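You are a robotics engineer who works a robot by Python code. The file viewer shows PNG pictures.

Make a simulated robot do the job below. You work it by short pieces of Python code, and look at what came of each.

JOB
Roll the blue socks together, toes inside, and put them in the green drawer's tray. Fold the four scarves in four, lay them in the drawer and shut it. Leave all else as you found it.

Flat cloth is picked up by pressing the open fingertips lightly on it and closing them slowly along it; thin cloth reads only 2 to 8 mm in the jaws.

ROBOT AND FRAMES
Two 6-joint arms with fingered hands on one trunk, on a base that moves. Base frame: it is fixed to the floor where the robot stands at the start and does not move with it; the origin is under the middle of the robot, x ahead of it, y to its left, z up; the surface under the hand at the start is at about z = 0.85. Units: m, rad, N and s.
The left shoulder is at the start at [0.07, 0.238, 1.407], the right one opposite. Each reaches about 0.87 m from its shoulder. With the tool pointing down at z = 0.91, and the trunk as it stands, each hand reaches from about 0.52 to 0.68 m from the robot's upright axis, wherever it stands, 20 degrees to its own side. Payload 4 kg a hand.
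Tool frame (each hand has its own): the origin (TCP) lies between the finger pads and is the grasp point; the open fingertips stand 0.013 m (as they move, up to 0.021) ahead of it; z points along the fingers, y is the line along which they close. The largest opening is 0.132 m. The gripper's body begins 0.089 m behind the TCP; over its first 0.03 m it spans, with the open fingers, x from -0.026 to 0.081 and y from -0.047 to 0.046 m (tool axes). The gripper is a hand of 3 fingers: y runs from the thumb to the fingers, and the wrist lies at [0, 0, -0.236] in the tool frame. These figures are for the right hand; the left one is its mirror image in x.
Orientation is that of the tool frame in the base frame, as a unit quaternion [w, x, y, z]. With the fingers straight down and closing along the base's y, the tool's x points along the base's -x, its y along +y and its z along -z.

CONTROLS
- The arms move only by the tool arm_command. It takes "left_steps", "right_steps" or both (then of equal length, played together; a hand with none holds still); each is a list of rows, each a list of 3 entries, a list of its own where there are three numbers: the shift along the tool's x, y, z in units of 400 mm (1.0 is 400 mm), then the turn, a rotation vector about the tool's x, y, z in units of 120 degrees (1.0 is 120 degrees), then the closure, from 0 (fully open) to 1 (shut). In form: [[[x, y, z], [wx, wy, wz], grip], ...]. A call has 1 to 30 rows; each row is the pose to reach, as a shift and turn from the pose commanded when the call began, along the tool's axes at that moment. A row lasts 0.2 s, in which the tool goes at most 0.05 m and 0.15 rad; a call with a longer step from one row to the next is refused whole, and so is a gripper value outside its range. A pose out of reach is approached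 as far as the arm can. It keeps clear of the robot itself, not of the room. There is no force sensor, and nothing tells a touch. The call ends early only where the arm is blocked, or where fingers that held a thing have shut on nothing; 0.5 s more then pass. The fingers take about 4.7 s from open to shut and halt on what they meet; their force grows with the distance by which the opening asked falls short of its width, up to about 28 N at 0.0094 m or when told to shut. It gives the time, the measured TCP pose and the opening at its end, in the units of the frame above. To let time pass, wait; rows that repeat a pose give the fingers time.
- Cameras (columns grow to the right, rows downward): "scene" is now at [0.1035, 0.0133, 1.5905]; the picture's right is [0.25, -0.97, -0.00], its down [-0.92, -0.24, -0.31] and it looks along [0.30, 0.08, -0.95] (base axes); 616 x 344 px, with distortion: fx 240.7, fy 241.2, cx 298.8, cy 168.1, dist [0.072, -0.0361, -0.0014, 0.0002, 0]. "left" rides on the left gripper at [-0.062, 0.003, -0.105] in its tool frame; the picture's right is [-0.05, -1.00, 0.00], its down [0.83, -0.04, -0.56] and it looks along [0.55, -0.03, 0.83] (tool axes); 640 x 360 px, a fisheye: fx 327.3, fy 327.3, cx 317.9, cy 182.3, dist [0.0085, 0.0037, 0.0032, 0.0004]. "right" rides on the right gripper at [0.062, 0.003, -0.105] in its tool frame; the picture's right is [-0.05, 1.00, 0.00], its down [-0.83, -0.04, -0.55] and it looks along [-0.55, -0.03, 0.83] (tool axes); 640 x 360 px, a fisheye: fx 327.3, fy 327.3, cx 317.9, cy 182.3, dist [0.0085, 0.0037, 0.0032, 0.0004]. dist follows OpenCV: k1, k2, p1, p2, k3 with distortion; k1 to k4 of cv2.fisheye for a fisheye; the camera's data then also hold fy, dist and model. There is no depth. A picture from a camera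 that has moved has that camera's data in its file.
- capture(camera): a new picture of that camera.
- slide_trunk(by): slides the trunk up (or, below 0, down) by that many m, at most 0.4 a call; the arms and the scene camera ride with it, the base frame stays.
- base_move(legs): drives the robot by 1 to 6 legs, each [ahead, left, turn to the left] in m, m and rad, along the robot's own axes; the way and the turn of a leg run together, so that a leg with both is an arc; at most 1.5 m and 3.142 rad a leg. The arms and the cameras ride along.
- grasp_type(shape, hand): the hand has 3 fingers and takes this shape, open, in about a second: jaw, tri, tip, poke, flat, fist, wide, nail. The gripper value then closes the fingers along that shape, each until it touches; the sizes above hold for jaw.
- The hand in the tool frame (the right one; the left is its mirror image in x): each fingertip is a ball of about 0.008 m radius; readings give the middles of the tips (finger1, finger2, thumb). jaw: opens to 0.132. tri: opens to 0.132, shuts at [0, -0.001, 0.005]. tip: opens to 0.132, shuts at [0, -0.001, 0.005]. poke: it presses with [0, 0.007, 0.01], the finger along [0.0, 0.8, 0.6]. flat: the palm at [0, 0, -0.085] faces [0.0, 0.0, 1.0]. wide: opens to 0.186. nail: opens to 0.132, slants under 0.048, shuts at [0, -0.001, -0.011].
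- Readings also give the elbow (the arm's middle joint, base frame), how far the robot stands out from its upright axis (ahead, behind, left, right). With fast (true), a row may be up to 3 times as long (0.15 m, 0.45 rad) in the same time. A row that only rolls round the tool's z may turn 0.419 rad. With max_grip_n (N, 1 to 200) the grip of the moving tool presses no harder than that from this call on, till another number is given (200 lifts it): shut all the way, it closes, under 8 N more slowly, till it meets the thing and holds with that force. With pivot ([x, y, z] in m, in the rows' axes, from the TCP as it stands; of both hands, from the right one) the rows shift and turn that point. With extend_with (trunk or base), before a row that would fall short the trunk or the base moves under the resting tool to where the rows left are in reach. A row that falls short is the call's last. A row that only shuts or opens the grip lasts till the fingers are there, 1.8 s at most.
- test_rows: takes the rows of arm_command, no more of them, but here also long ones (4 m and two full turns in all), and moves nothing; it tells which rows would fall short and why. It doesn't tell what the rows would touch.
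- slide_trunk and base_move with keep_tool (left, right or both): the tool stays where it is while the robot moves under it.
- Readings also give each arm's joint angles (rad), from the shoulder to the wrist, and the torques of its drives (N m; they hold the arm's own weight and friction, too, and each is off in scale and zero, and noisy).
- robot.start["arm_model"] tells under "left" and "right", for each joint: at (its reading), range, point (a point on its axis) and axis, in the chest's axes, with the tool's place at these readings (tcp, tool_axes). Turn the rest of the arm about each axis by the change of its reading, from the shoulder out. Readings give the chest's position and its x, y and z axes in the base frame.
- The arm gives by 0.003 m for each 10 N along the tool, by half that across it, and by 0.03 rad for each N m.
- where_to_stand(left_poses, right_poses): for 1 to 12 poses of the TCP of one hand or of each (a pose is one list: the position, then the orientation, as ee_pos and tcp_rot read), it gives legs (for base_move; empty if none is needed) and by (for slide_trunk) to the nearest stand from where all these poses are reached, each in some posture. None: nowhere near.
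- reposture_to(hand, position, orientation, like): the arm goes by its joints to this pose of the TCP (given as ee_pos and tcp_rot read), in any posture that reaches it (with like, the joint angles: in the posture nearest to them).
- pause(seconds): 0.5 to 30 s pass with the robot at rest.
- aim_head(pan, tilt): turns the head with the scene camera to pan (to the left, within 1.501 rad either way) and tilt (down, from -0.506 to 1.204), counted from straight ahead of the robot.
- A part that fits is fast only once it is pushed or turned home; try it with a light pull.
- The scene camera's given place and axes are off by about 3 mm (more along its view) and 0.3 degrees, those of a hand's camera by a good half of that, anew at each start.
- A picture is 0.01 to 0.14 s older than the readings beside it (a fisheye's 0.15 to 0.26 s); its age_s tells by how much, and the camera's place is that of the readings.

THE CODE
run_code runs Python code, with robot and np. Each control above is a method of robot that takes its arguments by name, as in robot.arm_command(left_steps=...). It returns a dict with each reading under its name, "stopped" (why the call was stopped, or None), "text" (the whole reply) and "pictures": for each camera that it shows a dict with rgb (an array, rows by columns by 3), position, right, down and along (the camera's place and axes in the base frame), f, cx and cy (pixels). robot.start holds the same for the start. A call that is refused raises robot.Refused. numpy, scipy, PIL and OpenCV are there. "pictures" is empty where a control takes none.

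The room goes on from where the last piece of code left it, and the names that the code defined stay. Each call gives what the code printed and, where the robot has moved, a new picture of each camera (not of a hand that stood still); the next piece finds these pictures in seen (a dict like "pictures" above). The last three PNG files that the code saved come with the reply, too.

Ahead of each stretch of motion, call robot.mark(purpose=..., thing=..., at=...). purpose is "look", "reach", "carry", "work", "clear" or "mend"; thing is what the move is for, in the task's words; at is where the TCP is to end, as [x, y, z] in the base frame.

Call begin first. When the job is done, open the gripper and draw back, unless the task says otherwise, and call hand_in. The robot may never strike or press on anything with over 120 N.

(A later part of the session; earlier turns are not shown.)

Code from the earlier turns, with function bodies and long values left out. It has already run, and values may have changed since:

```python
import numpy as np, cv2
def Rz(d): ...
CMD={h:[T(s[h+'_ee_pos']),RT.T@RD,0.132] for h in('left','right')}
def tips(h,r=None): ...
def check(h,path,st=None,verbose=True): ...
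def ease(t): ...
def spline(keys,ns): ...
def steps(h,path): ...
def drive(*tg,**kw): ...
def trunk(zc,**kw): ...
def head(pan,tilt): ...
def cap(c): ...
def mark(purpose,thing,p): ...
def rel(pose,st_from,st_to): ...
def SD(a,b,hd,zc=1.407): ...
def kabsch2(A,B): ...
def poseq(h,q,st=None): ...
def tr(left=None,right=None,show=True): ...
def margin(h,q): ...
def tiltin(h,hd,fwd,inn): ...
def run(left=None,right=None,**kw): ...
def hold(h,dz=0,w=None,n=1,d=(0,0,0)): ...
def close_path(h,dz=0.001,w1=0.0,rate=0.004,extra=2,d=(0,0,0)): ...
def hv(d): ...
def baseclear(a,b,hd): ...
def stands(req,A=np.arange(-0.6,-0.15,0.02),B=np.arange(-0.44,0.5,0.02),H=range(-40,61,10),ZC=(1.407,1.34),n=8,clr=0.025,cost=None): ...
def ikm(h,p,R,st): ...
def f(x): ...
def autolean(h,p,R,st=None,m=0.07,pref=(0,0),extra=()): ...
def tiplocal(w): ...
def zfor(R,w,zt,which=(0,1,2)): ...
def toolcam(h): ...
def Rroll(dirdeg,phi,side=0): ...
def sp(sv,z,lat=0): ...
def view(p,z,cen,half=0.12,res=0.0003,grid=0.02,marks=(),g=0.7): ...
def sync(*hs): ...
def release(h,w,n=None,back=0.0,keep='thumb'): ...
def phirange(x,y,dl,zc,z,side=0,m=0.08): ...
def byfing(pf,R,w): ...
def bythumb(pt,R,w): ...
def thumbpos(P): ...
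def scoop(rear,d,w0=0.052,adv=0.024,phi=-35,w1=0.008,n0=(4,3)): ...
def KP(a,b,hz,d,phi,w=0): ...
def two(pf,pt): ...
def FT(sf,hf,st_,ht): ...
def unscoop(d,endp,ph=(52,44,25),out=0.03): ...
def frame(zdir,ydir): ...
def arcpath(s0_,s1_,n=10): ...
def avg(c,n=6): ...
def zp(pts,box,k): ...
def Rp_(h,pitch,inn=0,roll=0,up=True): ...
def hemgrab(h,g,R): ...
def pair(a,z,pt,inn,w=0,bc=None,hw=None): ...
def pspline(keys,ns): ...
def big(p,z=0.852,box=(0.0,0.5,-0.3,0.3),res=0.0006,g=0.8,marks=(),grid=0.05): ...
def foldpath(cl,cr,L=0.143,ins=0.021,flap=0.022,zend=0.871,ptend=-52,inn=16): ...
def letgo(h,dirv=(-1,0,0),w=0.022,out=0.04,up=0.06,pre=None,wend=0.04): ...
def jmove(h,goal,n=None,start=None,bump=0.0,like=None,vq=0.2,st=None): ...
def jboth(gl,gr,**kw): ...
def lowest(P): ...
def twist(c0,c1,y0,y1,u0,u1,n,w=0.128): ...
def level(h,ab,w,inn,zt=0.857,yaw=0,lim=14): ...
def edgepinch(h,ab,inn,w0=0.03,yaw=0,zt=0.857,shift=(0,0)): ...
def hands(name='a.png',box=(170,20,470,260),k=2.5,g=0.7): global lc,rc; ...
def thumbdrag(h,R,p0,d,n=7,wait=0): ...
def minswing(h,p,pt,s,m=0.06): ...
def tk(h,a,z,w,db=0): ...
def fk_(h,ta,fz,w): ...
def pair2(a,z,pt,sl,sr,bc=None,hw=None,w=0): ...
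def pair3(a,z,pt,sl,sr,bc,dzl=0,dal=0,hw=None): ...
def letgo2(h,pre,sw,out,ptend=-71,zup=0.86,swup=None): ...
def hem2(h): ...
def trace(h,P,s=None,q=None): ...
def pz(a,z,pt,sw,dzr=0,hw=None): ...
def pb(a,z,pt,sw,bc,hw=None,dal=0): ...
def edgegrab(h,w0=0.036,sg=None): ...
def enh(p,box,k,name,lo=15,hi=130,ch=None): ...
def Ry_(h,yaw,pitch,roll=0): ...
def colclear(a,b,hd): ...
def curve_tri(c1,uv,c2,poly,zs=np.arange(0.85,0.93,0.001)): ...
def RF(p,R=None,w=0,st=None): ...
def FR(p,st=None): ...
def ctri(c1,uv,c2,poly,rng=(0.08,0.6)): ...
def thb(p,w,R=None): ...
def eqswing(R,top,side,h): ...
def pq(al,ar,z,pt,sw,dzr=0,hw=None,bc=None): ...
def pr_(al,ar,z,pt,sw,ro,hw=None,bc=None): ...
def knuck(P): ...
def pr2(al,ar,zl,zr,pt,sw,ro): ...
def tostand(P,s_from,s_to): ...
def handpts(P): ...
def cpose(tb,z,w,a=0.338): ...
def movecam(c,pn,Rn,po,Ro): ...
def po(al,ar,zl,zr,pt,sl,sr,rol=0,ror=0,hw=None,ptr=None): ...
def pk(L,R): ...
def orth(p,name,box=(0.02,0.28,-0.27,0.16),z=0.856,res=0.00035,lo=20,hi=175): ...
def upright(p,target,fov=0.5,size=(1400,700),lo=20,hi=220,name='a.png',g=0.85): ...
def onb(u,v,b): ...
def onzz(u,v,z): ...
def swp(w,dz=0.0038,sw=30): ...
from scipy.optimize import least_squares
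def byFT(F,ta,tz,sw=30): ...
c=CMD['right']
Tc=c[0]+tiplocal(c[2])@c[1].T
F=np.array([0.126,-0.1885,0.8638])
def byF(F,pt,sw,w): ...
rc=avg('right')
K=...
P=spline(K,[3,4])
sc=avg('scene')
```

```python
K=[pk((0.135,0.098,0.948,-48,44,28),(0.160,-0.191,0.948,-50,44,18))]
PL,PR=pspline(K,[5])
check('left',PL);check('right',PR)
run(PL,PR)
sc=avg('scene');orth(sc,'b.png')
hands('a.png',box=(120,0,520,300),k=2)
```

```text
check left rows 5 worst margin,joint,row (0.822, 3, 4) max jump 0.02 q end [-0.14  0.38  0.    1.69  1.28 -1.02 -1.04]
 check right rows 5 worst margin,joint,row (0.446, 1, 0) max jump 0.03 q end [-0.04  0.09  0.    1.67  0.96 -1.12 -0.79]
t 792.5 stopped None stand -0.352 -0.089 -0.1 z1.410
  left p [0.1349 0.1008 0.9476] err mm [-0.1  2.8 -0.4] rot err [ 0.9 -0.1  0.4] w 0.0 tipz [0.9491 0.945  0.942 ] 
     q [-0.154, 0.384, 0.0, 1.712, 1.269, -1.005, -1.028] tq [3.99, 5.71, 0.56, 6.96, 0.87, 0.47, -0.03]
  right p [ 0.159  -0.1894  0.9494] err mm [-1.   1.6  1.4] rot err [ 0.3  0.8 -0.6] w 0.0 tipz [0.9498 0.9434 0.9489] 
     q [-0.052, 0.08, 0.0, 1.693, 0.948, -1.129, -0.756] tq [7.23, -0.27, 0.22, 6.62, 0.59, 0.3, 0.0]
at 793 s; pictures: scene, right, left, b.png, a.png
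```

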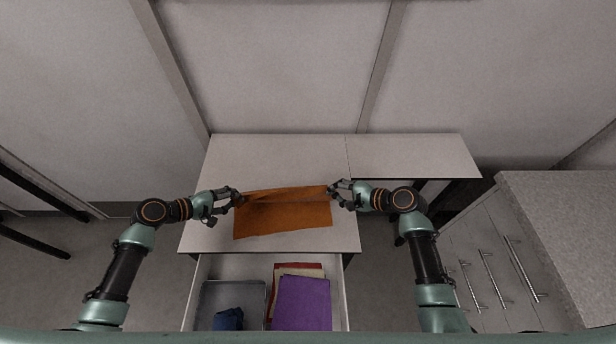

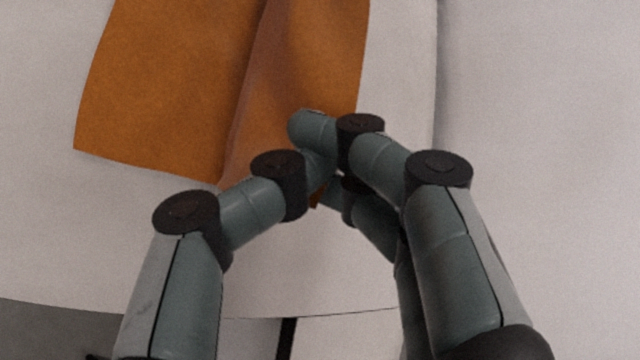

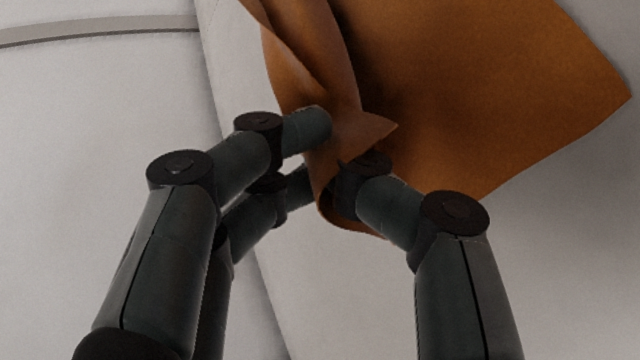

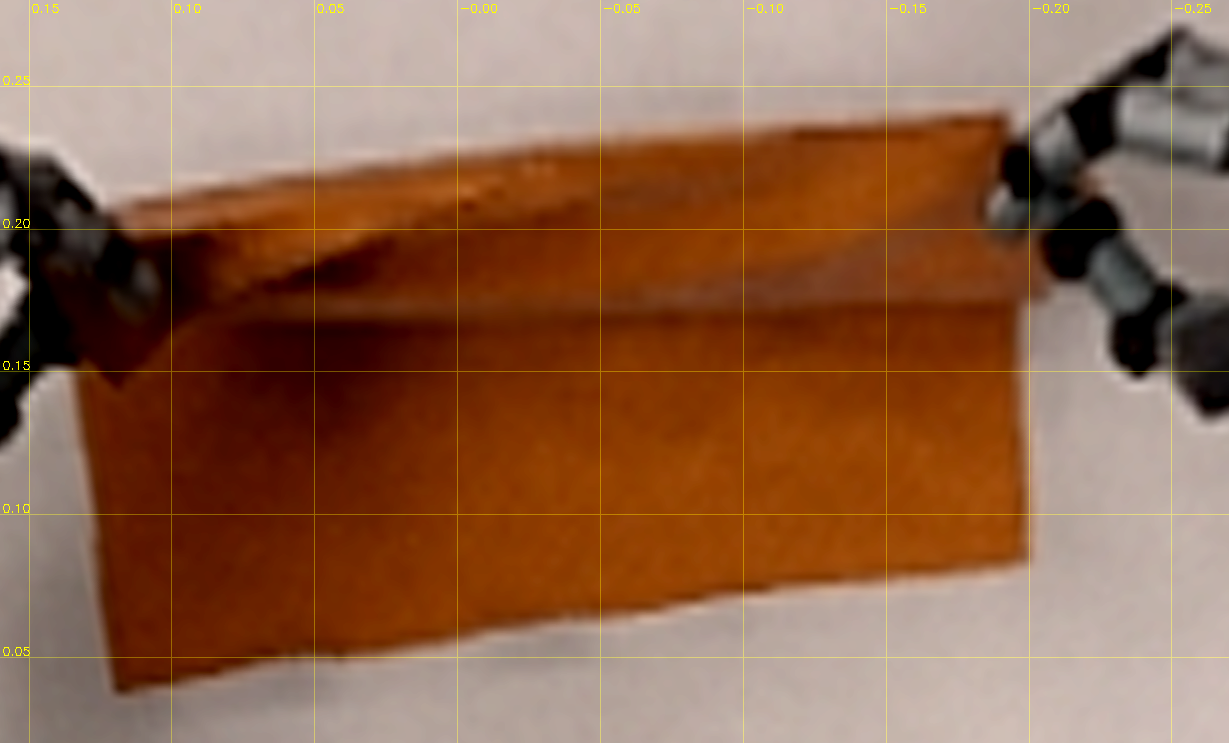

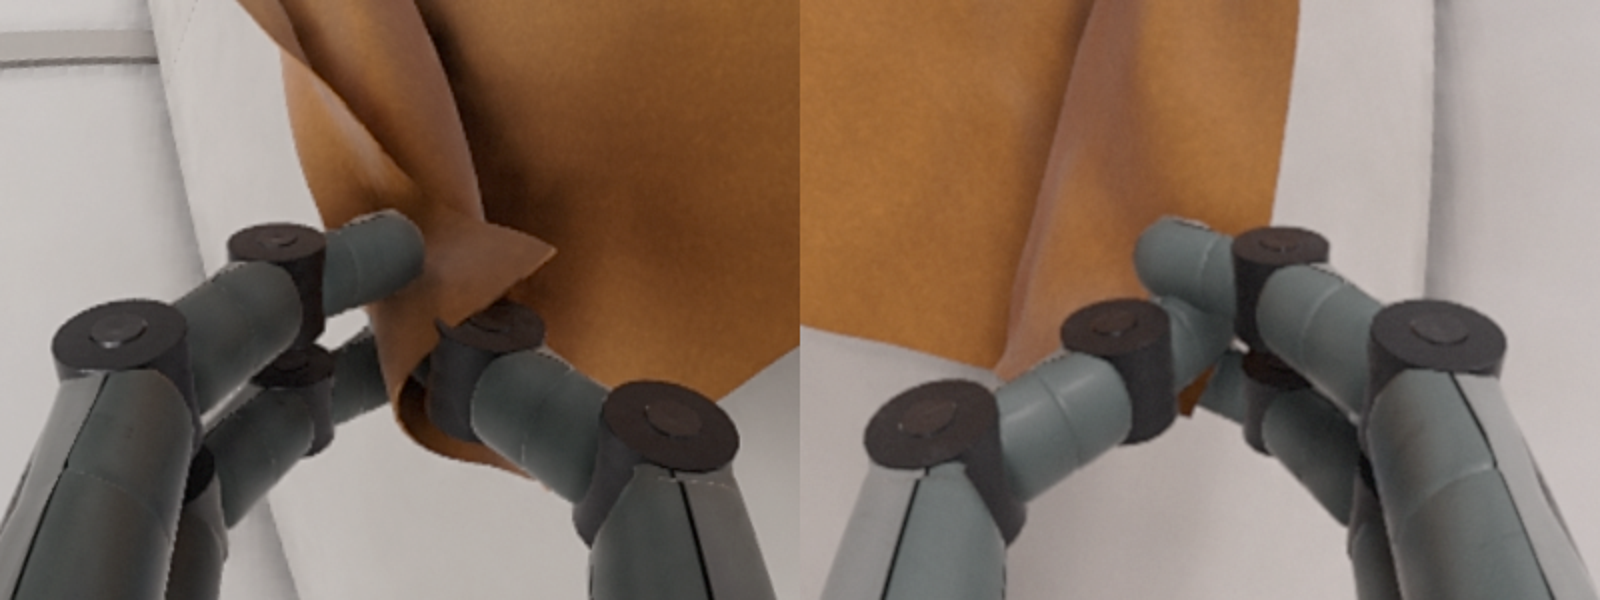

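```python
K=[pk((0.165,0.104,0.990,-44,44,22),(0.190,-0.192,0.995,-44,46,16))]
PL,PR=pspline(K,[6])
check('left',PL);check('right',PR)
run(PL,PR)
sc=avg('scene');orth(sc,'b.png',box=(0.02,0.34,-0.27,0.18))
hands('a.png',box=(120,0,520,300),k=2)
```

```text
check left rows 6 worst margin,joint,row (0.788, 3, 5) max jump 0.02 q end [-0.08  0.41  0.    1.73  1.3  -1.02 -0.9 ]
 check right rows 6 worst margin,joint,row (0.517, 1, 0) max jump 0.01 q end [ 0.02  0.11  0.    1.69  1.02 -1.12 -0.78]
t 794.3 stopped None stand -0.352 -0.089 -0.1 z1.410
  left p [0.1642 0.1057 0.99  ] err mm [-0.8  1.7  0. ] rot err [ 0.8 -0.2  0.4] w 0.0 tipz [0.9921 0.9871 0.9845] 
     q [-0.093, 0.419, 0.0, 1.751, 1.285, -1.005, -0.887] tq [4.89, 6.35, 0.61, 7.56, 0.81, 0.57, 0.06]
  right p [ 0.1896 -0.1911  0.9957] err mm [-0.4  0.9  0.7] rot err [ 0.5  1.2 -0.9] w 0.0 tipz [0.996  0.9901 0.9954] 
     q [0.014, 0.106, 0.0, 1.716, 1.009, -1.124, -0.738] tq [8.68, 0.23, 0.25, 7.37, 0.61, 0.36, 0.04]
at 795 s; pictures: scene, right, left, b.png, a.png
```

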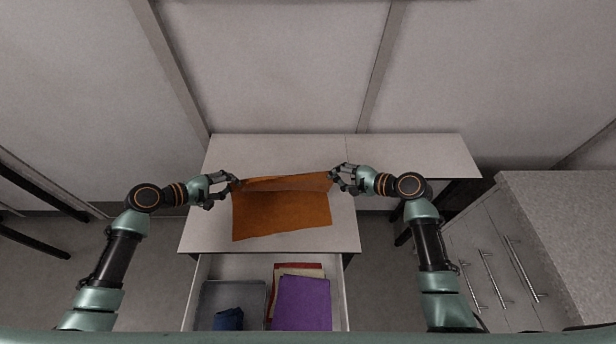

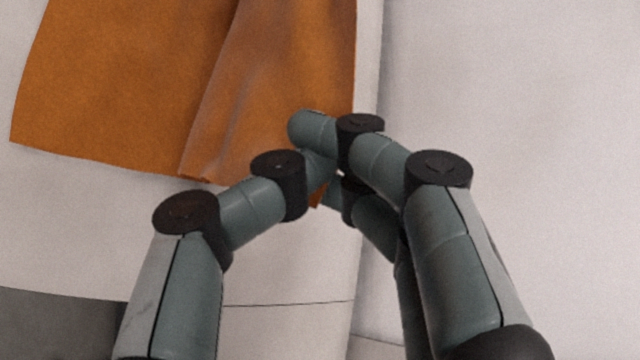

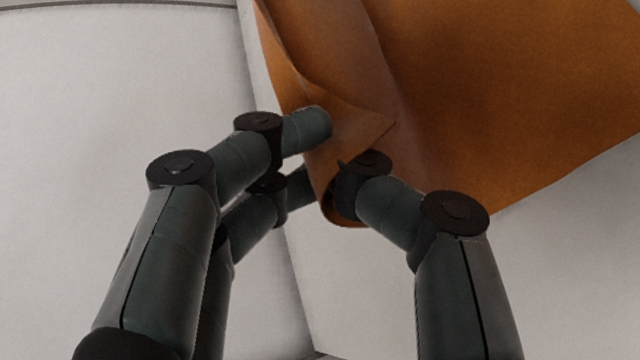

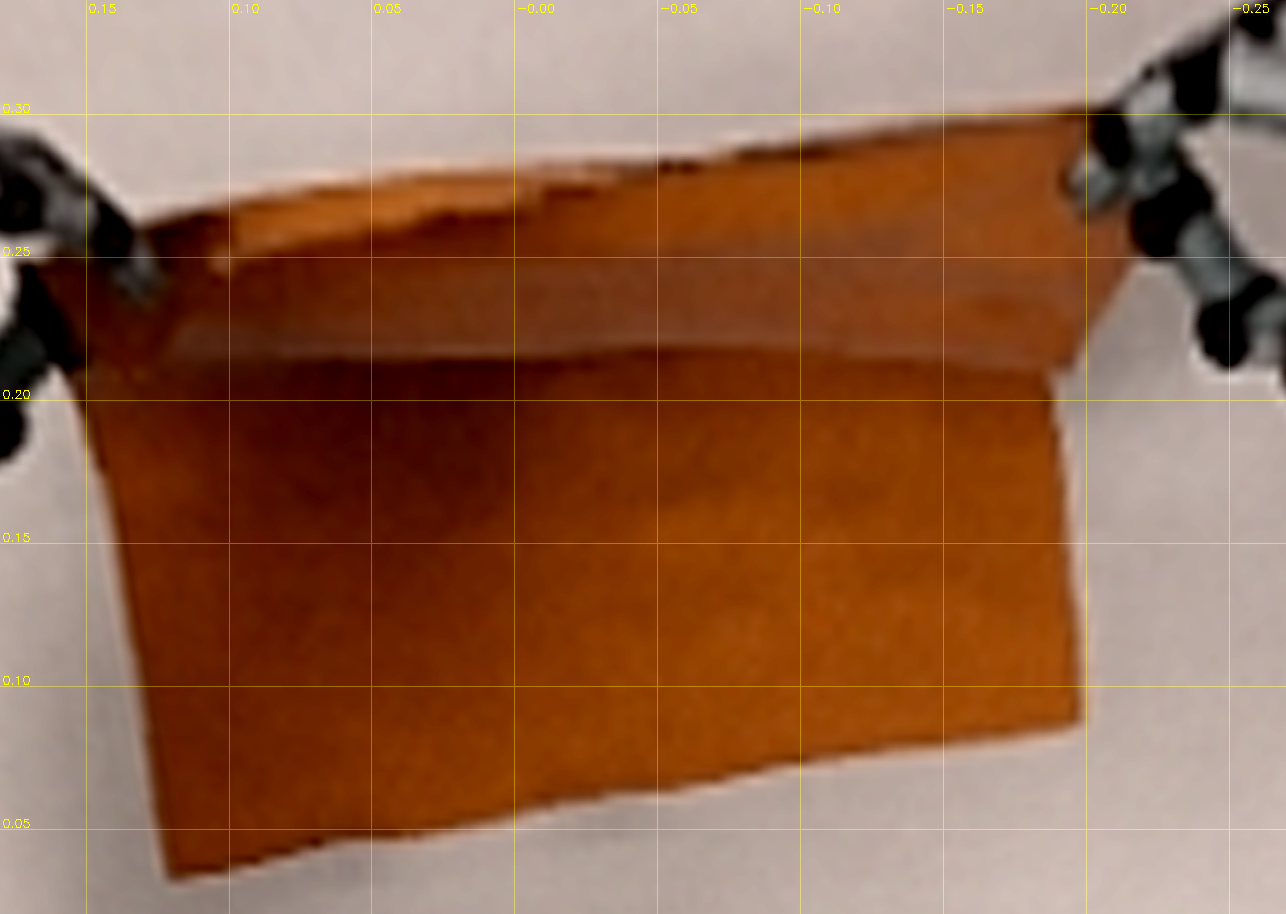

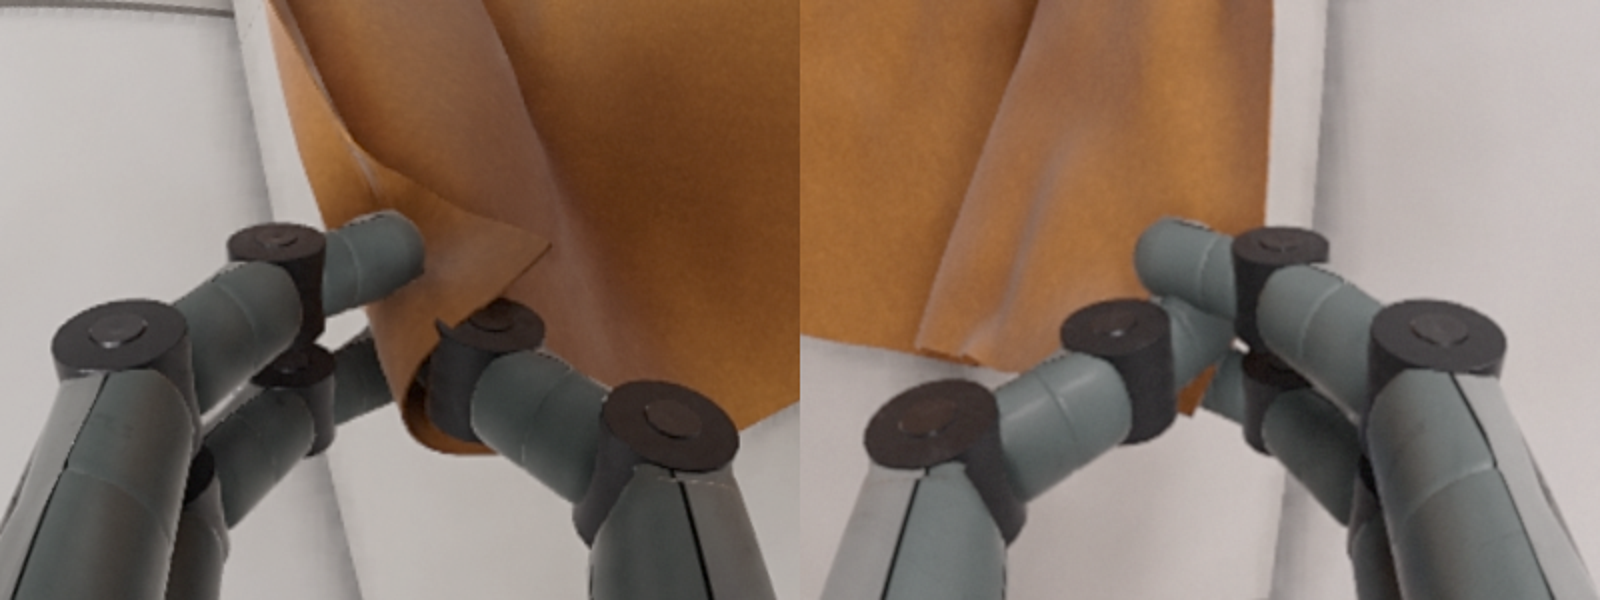

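```python
HL=np.array([0.032,0.121,0]);HR=np.array([0.086,-0.198,0])
tt=(HL-HR)/np.linalg.norm(HL-HR);uu=np.array([tt[1],-tt[0],0])
def ps(u,h,oL,oR,yaw=6,vl=0.014,vr=0.011,dr=-0.013):
    pl=HL+uu*u-tt*vl+[0,-0.002,0.85+h];pr=HR+uu*(u+dr)+tt*vr+[0.001,-0.001,0.85+h]
    return (pl,Rz(yaw)@Rp_('left',*oL),0),(pr,Rz(yaw)@Rp_('right',*oR),0)
K=[ps(0.135,0.112,(-44,44,22),(-44,40,10),yaw=3,vl=0.020,vr=0.005),ps(0.088,0.070,(-48,44,28),(-42,34,4))]
for k in K: print(k[0][0],k[1][0],np.linalg.norm(k[0][0]-k[1][0]))
print(np.linalg.norm(CMD['left'][0]-CMD['right'][0]))
PL,PR=pspline(K,[5,6])
check('left',PL);check('right',PR)
mark('work','orange scarf: lay the top half down',K[-1][0][0])
run(PL,PR)
sc=avg('scene');orth(sc,'b.png',box=(0.0,0.3,-0.27,0.18))
hands('a.png',box=(120,0,520,300),k=2)
```

```text
[0.1684 0.1218 0.962 ] [ 0.2065 -0.1737  0.962 ] 0.29795480537881386
[0.1211 0.1199 0.92  ] [ 0.1591 -0.1756  0.92  ] 0.29795480537881386
0.29709594409887186
 check left rows 11 worst margin,joint,row (0.807, 3, 0) max jump 0.04 q end [-0.23  0.4   0.    1.67  1.33 -0.87 -1.07]
 check right rows 11 worst margin,joint,row (0.303, 1, 10) max jump 0.04 q end [-0.11 -0.02  0.    1.65  0.84 -0.97 -0.74]
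t 797.9 stopped None stand -0.353 -0.089 -0.1 z1.410
  left p [0.1199 0.1223 0.9204] err mm [-1.2  2.4  0.4] rot err [ 0.9 -0.1  0.4] w 0.0 tipz [0.9219 0.9178 0.9148] 
     q [-0.243, 0.407, 0.0, 1.696, 1.306, -0.86, -1.049] tq [2.34, 5.64, 0.57, 7.13, 0.43, 0.46, 0.06]
  right p [ 0.1573 -0.1734  0.9225] err mm [-1.8  2.2  2.5] rot err [ 0.2  0.9 -0.7] w 0.0 tipz [0.923 0.915 0.922] 
     q [-0.119, -0.026, 0.0, 1.681, 0.812, -0.981, -0.702] tq [6.58, -0.18, 0.17, 6.55, 0.49, 0.51, -0.01]
at 798 s; pictures: scene, right, left, b.png, a.png
```

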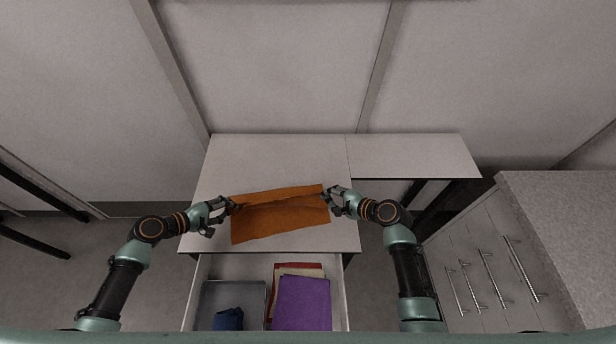

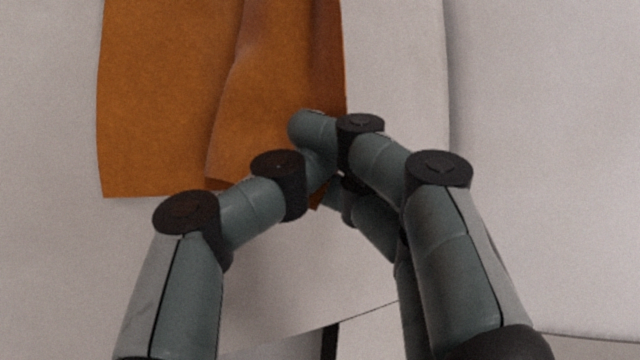

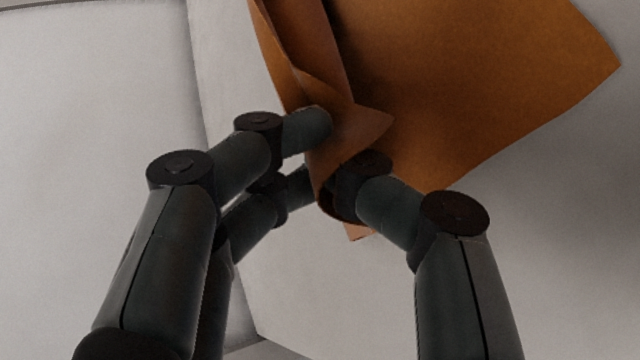

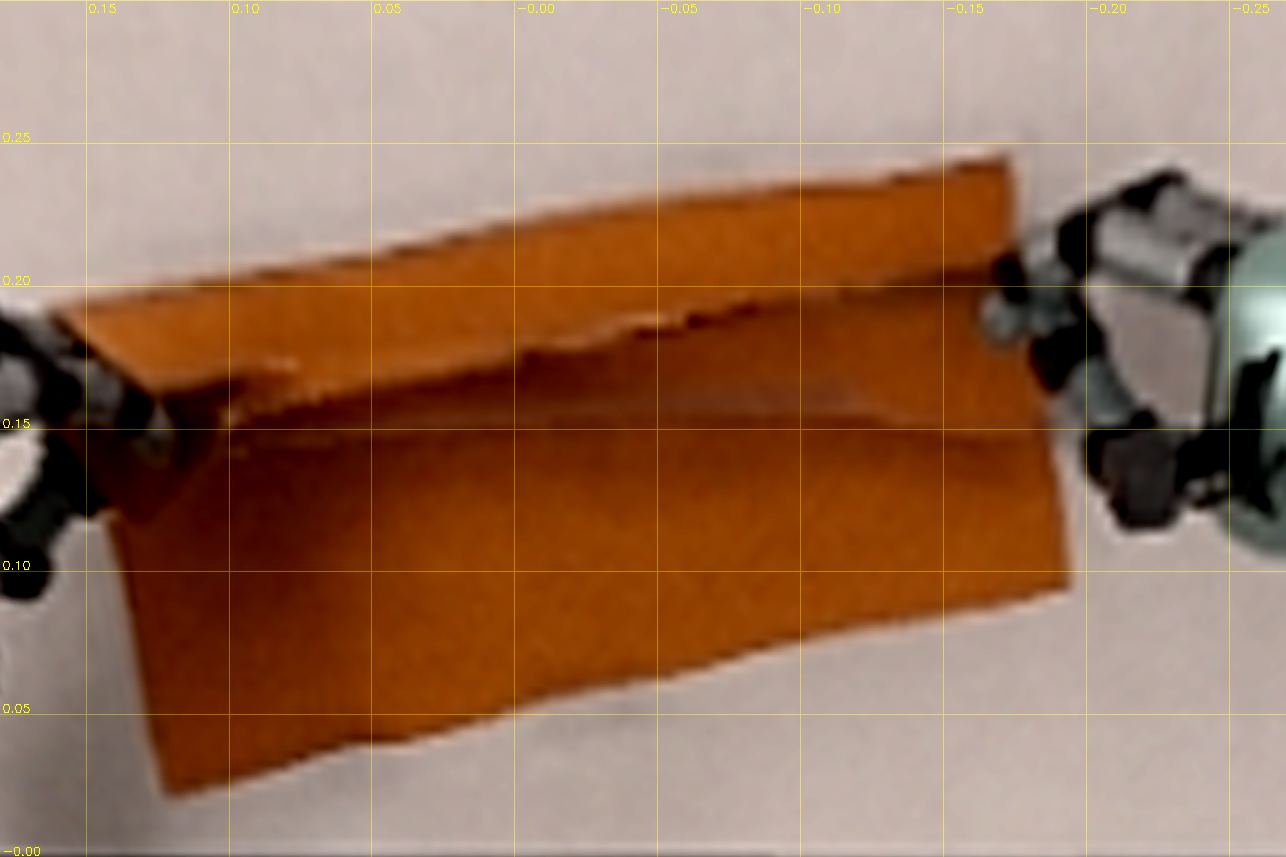

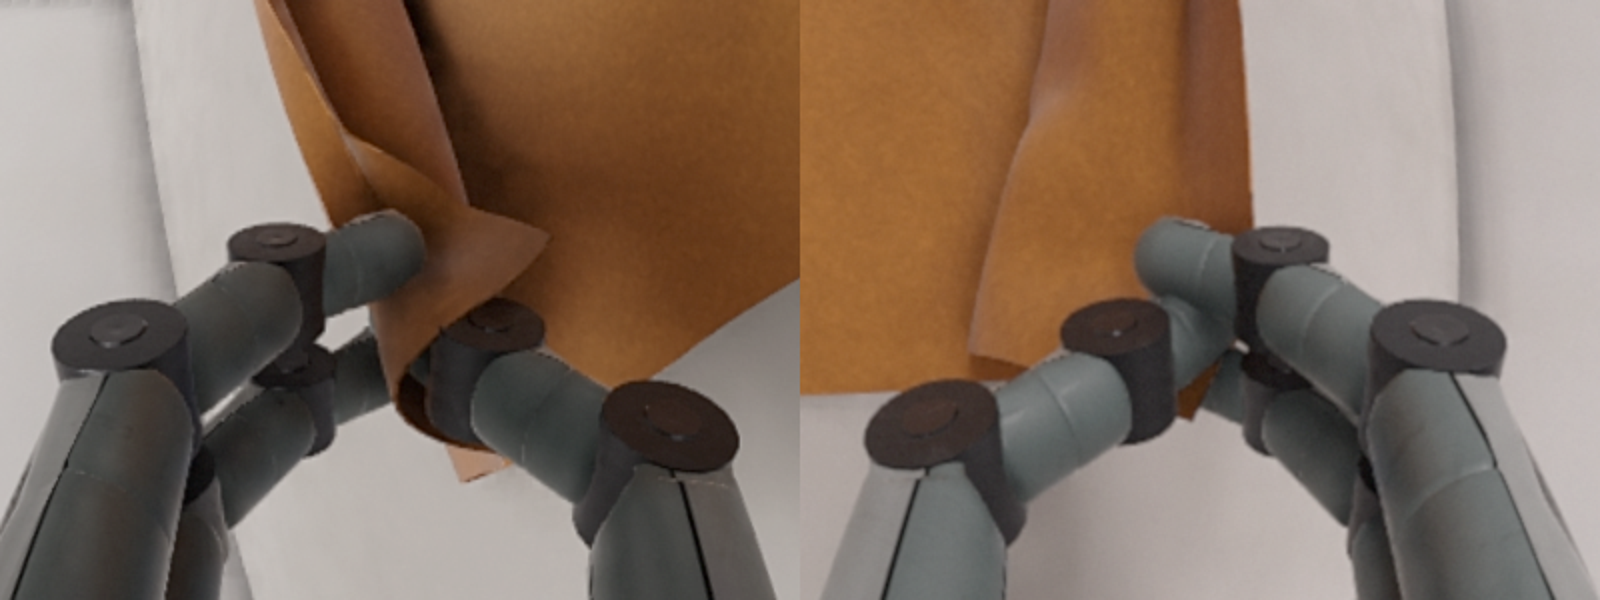

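```python
HL=np.array([0.021,0.122,0]);HR=np.array([0.094,-0.194,0])
tt=(HL-HR)/np.linalg.norm(HL-HR);uu=np.array([tt[1],-tt[0],0])
K=[ps(0.078,0.048,(-52,44,33),(-42,32,0),vl=0.022,vr=0.007,dr=-0.048)]
for k in K: print(k[0][0],k[1][0],np.linalg.norm(k[0][0]-k[1][0]))
PL,PR=pspline(K,[6])
check('left',PL);check('right',PR)
run(PL,PR)
sc=avg('scene');orth(sc,'b.png',box=(0.0,0.3,-0.27,0.18))
hands('a.png',box=(120,0,520,300),k=2)
```

```text
[0.102  0.1161 0.898 ] [ 0.1227 -0.1814  0.898 ] 0.2982676894665785
 check left rows 6 worst margin,joint,row (0.846, 3, 0) max jump 0.01 q end [-0.25  0.38  0.    1.65  1.3  -0.9  -1.14]
 check right rows 6 worst margin,joint,row (0.3, 1, 5) max jump 0.02 q end [-0.22 -0.02  0.    1.7   0.84 -0.9  -0.71]
t 799.6 stopped None stand -0.353 -0.089 -0.1 z1.410
  left p [0.1011 0.1193 0.8981] err mm [-0.9  3.1  0.1] rot err [ 0.7 -0.2  0.5] w 0.0 tipz [0.8992 0.8956 0.8925] 
     q [-0.264, 0.387, 0.0, 1.669, 1.297, -0.881, -1.126] tq [2.46, 5.48, 0.53, 6.62, 0.57, 0.56, -0.04]
  right p [ 0.1209 -0.1789  0.9005] err mm [-1.8  2.5  2.5] rot err [ 0.5  1.1 -0.7] w 0.0 tipz [0.9015 0.8926 0.9   ] 
     q [-0.232, -0.028, 0.0, 1.723, 0.819, -0.916, -0.679] tq [4.94, -0.09, 0.03, 6.54, 0.41, 0.52, -0.01]
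at 800 s; pictures: scene, right, left, b.png, a.png
```

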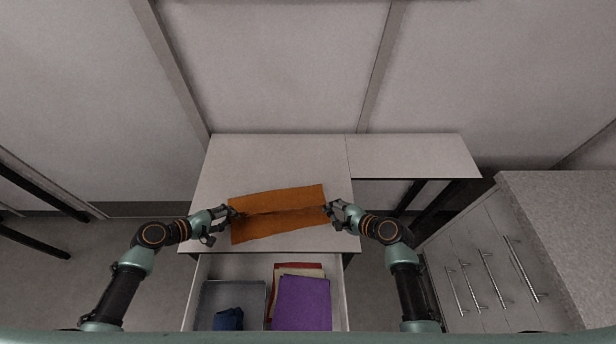

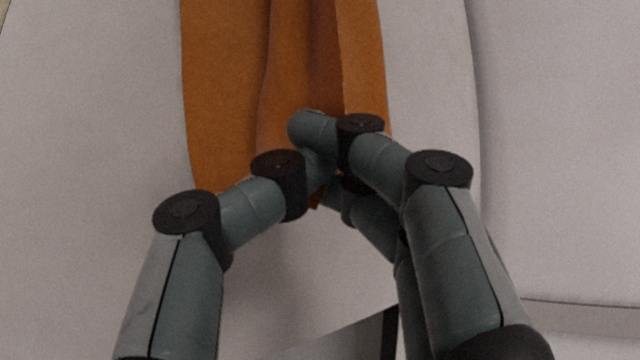

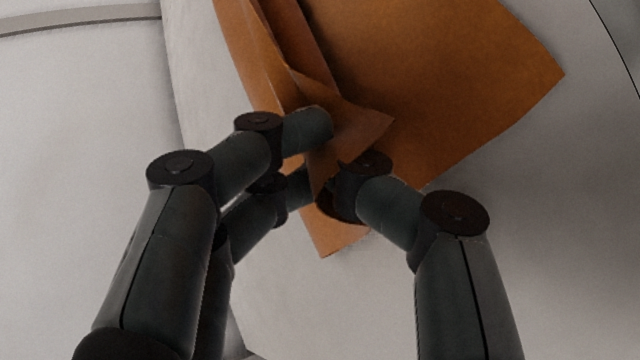

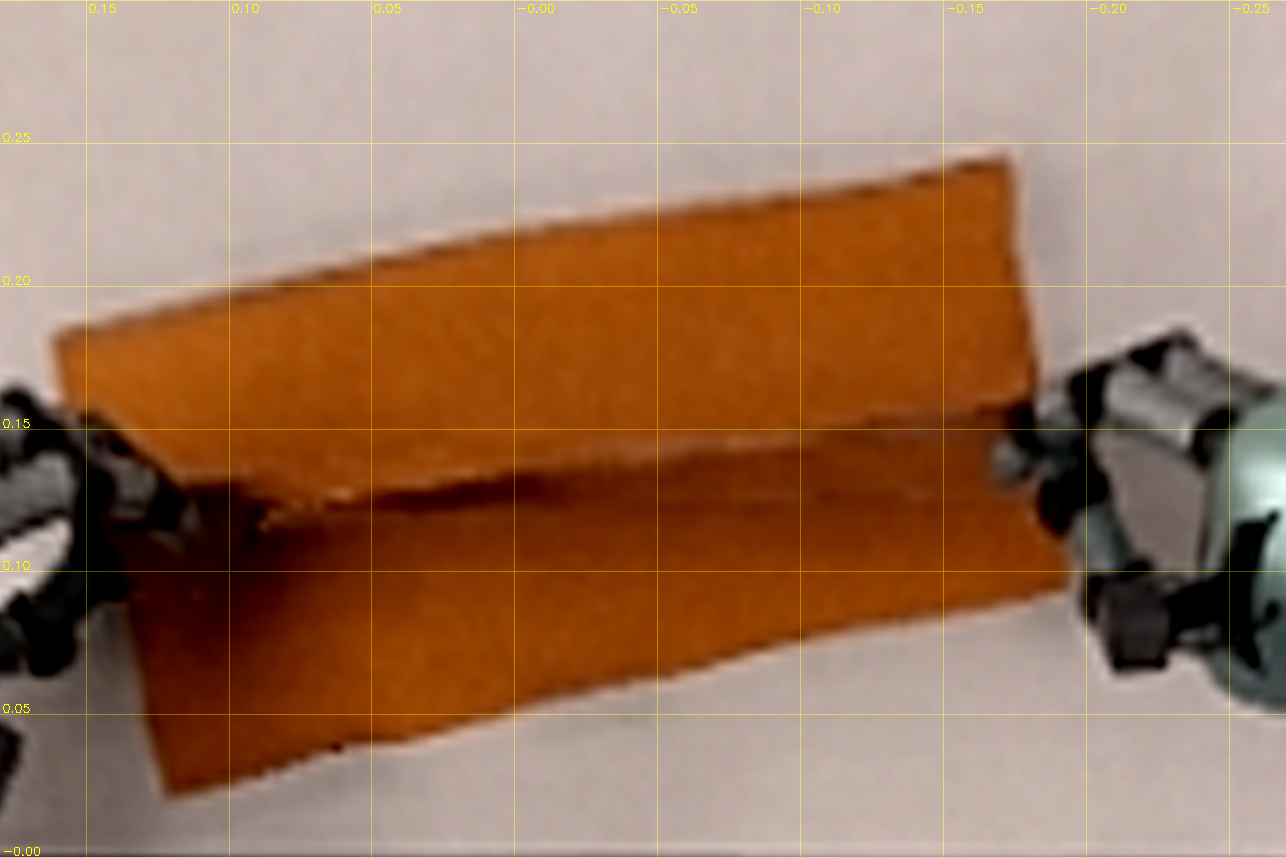

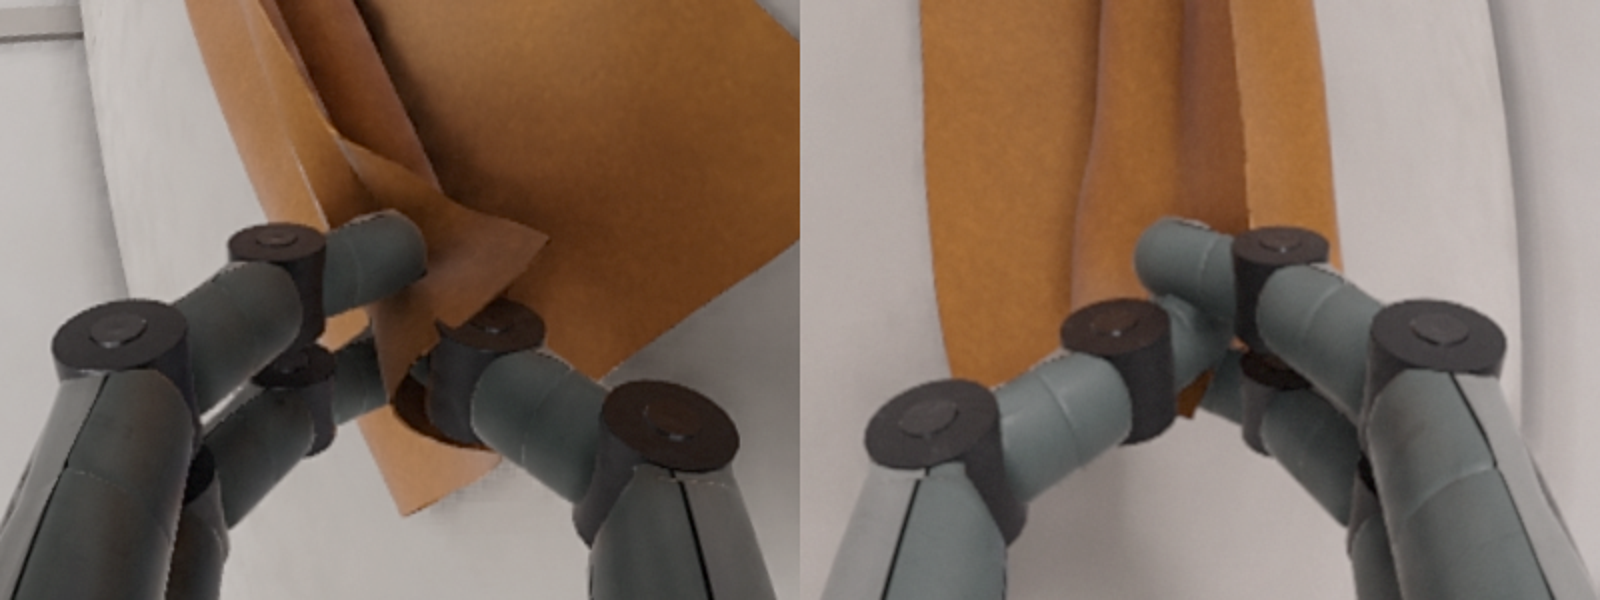

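```python
K=[ps(0.044,0.038,(-55,44,36),(-41,32,0),vl=0.023,vr=0.007,dr=-0.052)]
for k in K: print(k[0][0],k[1][0],np.linalg.norm(k[0][0]-k[1][0]))
PL,PR=pspline(K,[6])
check('left',PL);check('right',PR)
run(PL,PR)
sc=avg('scene');orth(sc,'b.png',box=(-0.03,0.27,-0.27,0.18))
hands('a.png',box=(120,0,520,300),k=2)
```

```text
[0.069  0.1075 0.888 ] [ 0.0856 -0.19    0.888 ] 0.29793602158289034
 check left rows 6 worst margin,joint,row (0.812, 3, 5) max jump 0.01 q end [-0.32  0.37  0.    1.7   1.28 -0.9  -1.15]
 check right rows 6 worst margin,joint,row (0.31, 1, 0) max jump 0.02 q end [-0.33  0.01  0.    1.75  0.92 -0.85 -0.79]
t 802.1 stopped None stand -0.353 -0.089 -0.1 z1.410
  left p [0.0684 0.1101 0.8885] err mm [-0.7  2.6  0.5] rot err [0.8 0.  0.6] w 0.0 tipz [0.8894 0.8859 0.8829] 
     q [-0.342, 0.38, 0.0, 1.726, 1.262, -0.883, -1.129] tq [1.69, 5.8, 0.6, 6.93, 0.52, 0.4, 0.0]
  right p [ 0.0829 -0.1871  0.8905] err mm [-2.7  2.9  2.5] rot err [ 0.3  1.1 -0.5] w 0.0 tipz [0.8914 0.8827 0.89  ] 
     q [-0.346, -0.002, 0.0, 1.775, 0.892, -0.866, -0.752] tq [3.23, -0.83, 0.28, 6.6, 0.51, 0.49, -0.04]
at 802 s; pictures: scene, right, left, b.png, a.png
```

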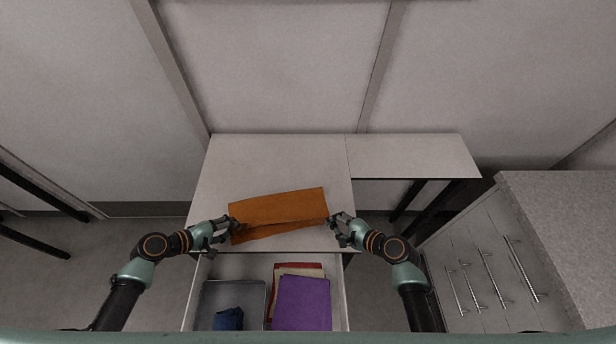

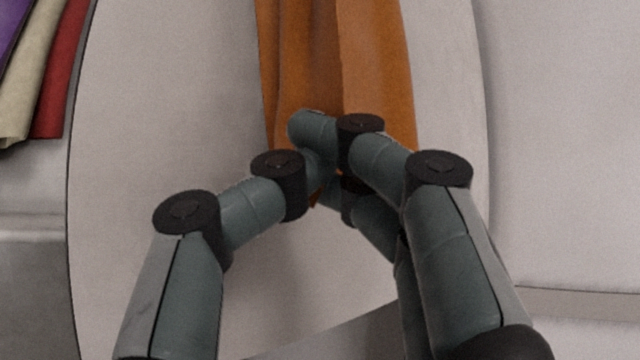

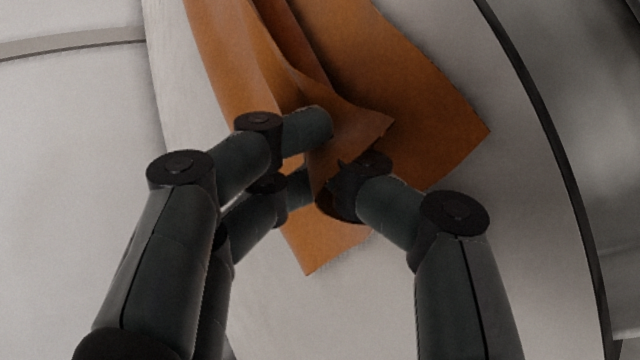

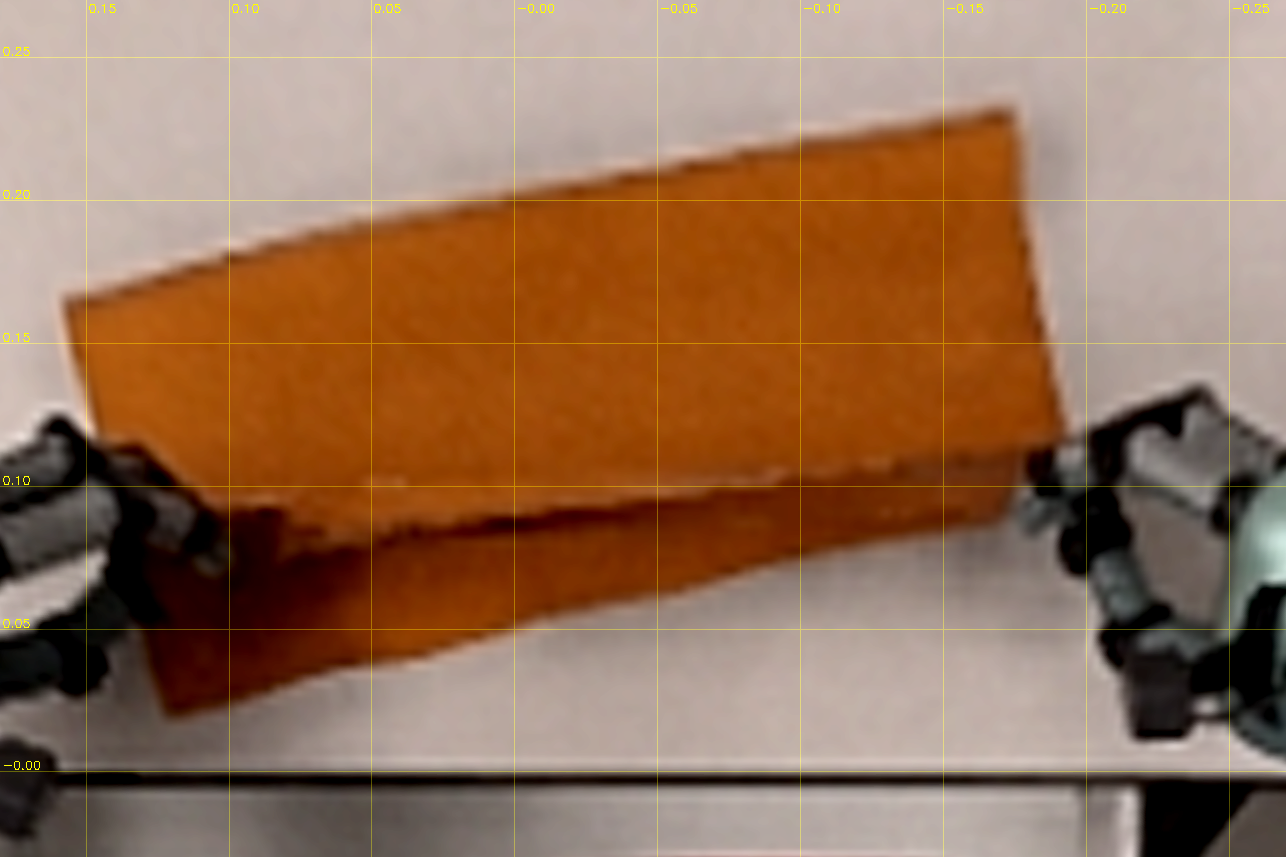

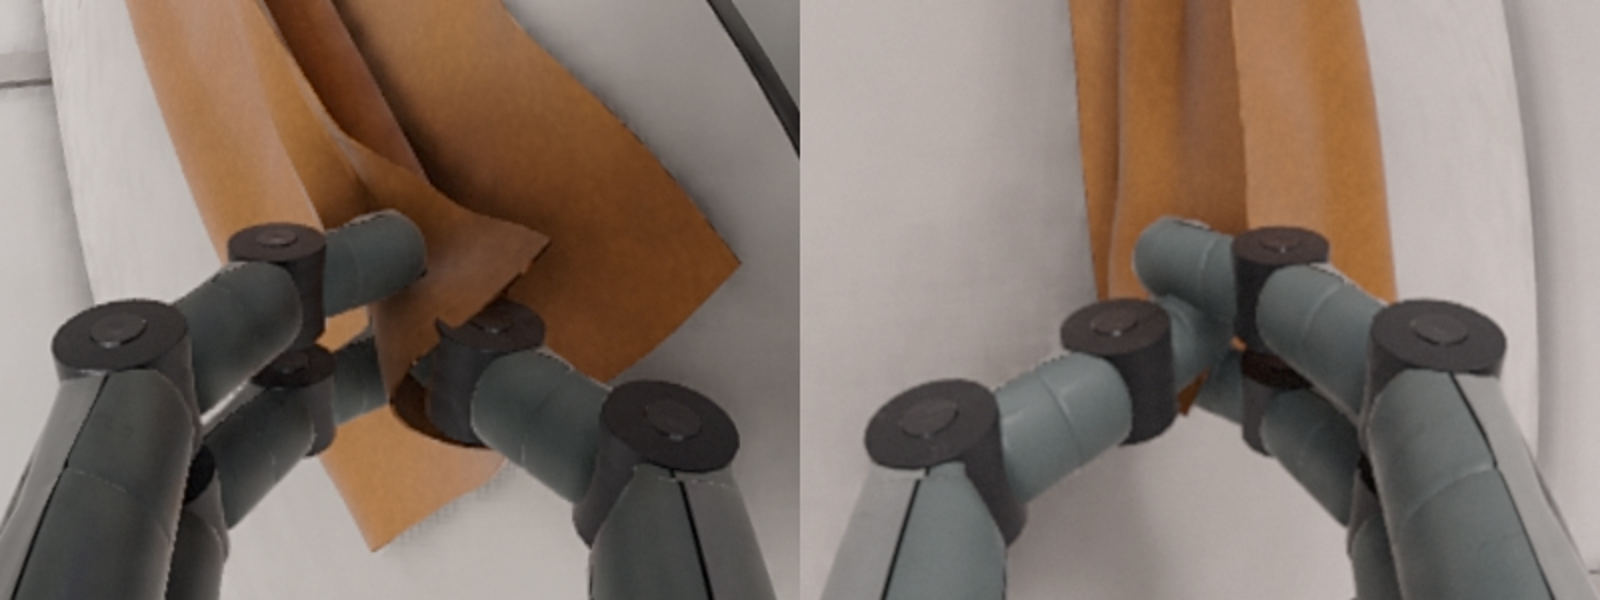

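```python
def pky(L,R,yaw):
    a,b=pk(L,R);return (a[0],Rz(yaw)@a[1],0),(b[0],Rz(yaw)@b[1],0)
K=[pky((0.148,0.122,0.948,-52,52,22),(0.172,-0.175,0.950,-46,40,0),7),pky((0.240,0.132,1.000,-60,60,6),(0.262,-0.165,1.005,-55,44,0),5)]
for k in K: print(np.linalg.norm(k[0][0]-k[1][0]))
PL,PR=pspline(K,[6,7])
check('left',PL);check('right',PR)
mark('mend','orange scarf: set the fold line at the middle',K[-1][0][0])
run(PL,PR)
sc=avg('scene');orth(sc,'b.png',box=(0.0,0.42,-0.27,0.22),res=0.0004)
hands('a.png',box=(120,0,520,300),k=2)
```

```text
0.29797483115189444
0.2978556697462716
 check left rows 13 worst margin,joint,row (0.639, 5, 12) max jump 0.09 q end [ 0.38  0.38  0.    1.11  1.48 -1.37 -0.65]
 check right rows 13 worst margin,joint,row (0.368, 1, 0) max jump 0.06 q end [ 0.38  0.02  0.    1.35  0.87 -1.32 -0.39]
t 805.3 stopped None stand -0.350 -0.089 -0.1 z1.410
  left p [0.2386 0.1336 1.0016] err mm [-1.4  1.6  1.6] rot err [ 1.1 -0.3  0.2] w 0.0 tipz [1.009  0.9911 0.9981] 
     q [0.347, 0.4, 0.0, 1.178, 1.475, -1.356, -0.62] tq [8.33, 6.93, 0.57, 7.07, 1.02, 0.25, 0.07]
  right p [ 0.2623 -0.1653  1.005 ] err mm [ 0.3 -0.3  0. ] rot err [ 0.5  0.9 -0.7] w 0.0 tipz [1.0087 0.9959 1.0045] 
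     q [0.363, 0.024, 0.0, 1.379, 0.876, -1.326, -0.36] tq [12.09, 0.05, 0.17, 6.92, 0.65, 0.36, 0.03]
at 806 s; pictures: scene, right, left, b.png, a.png
```

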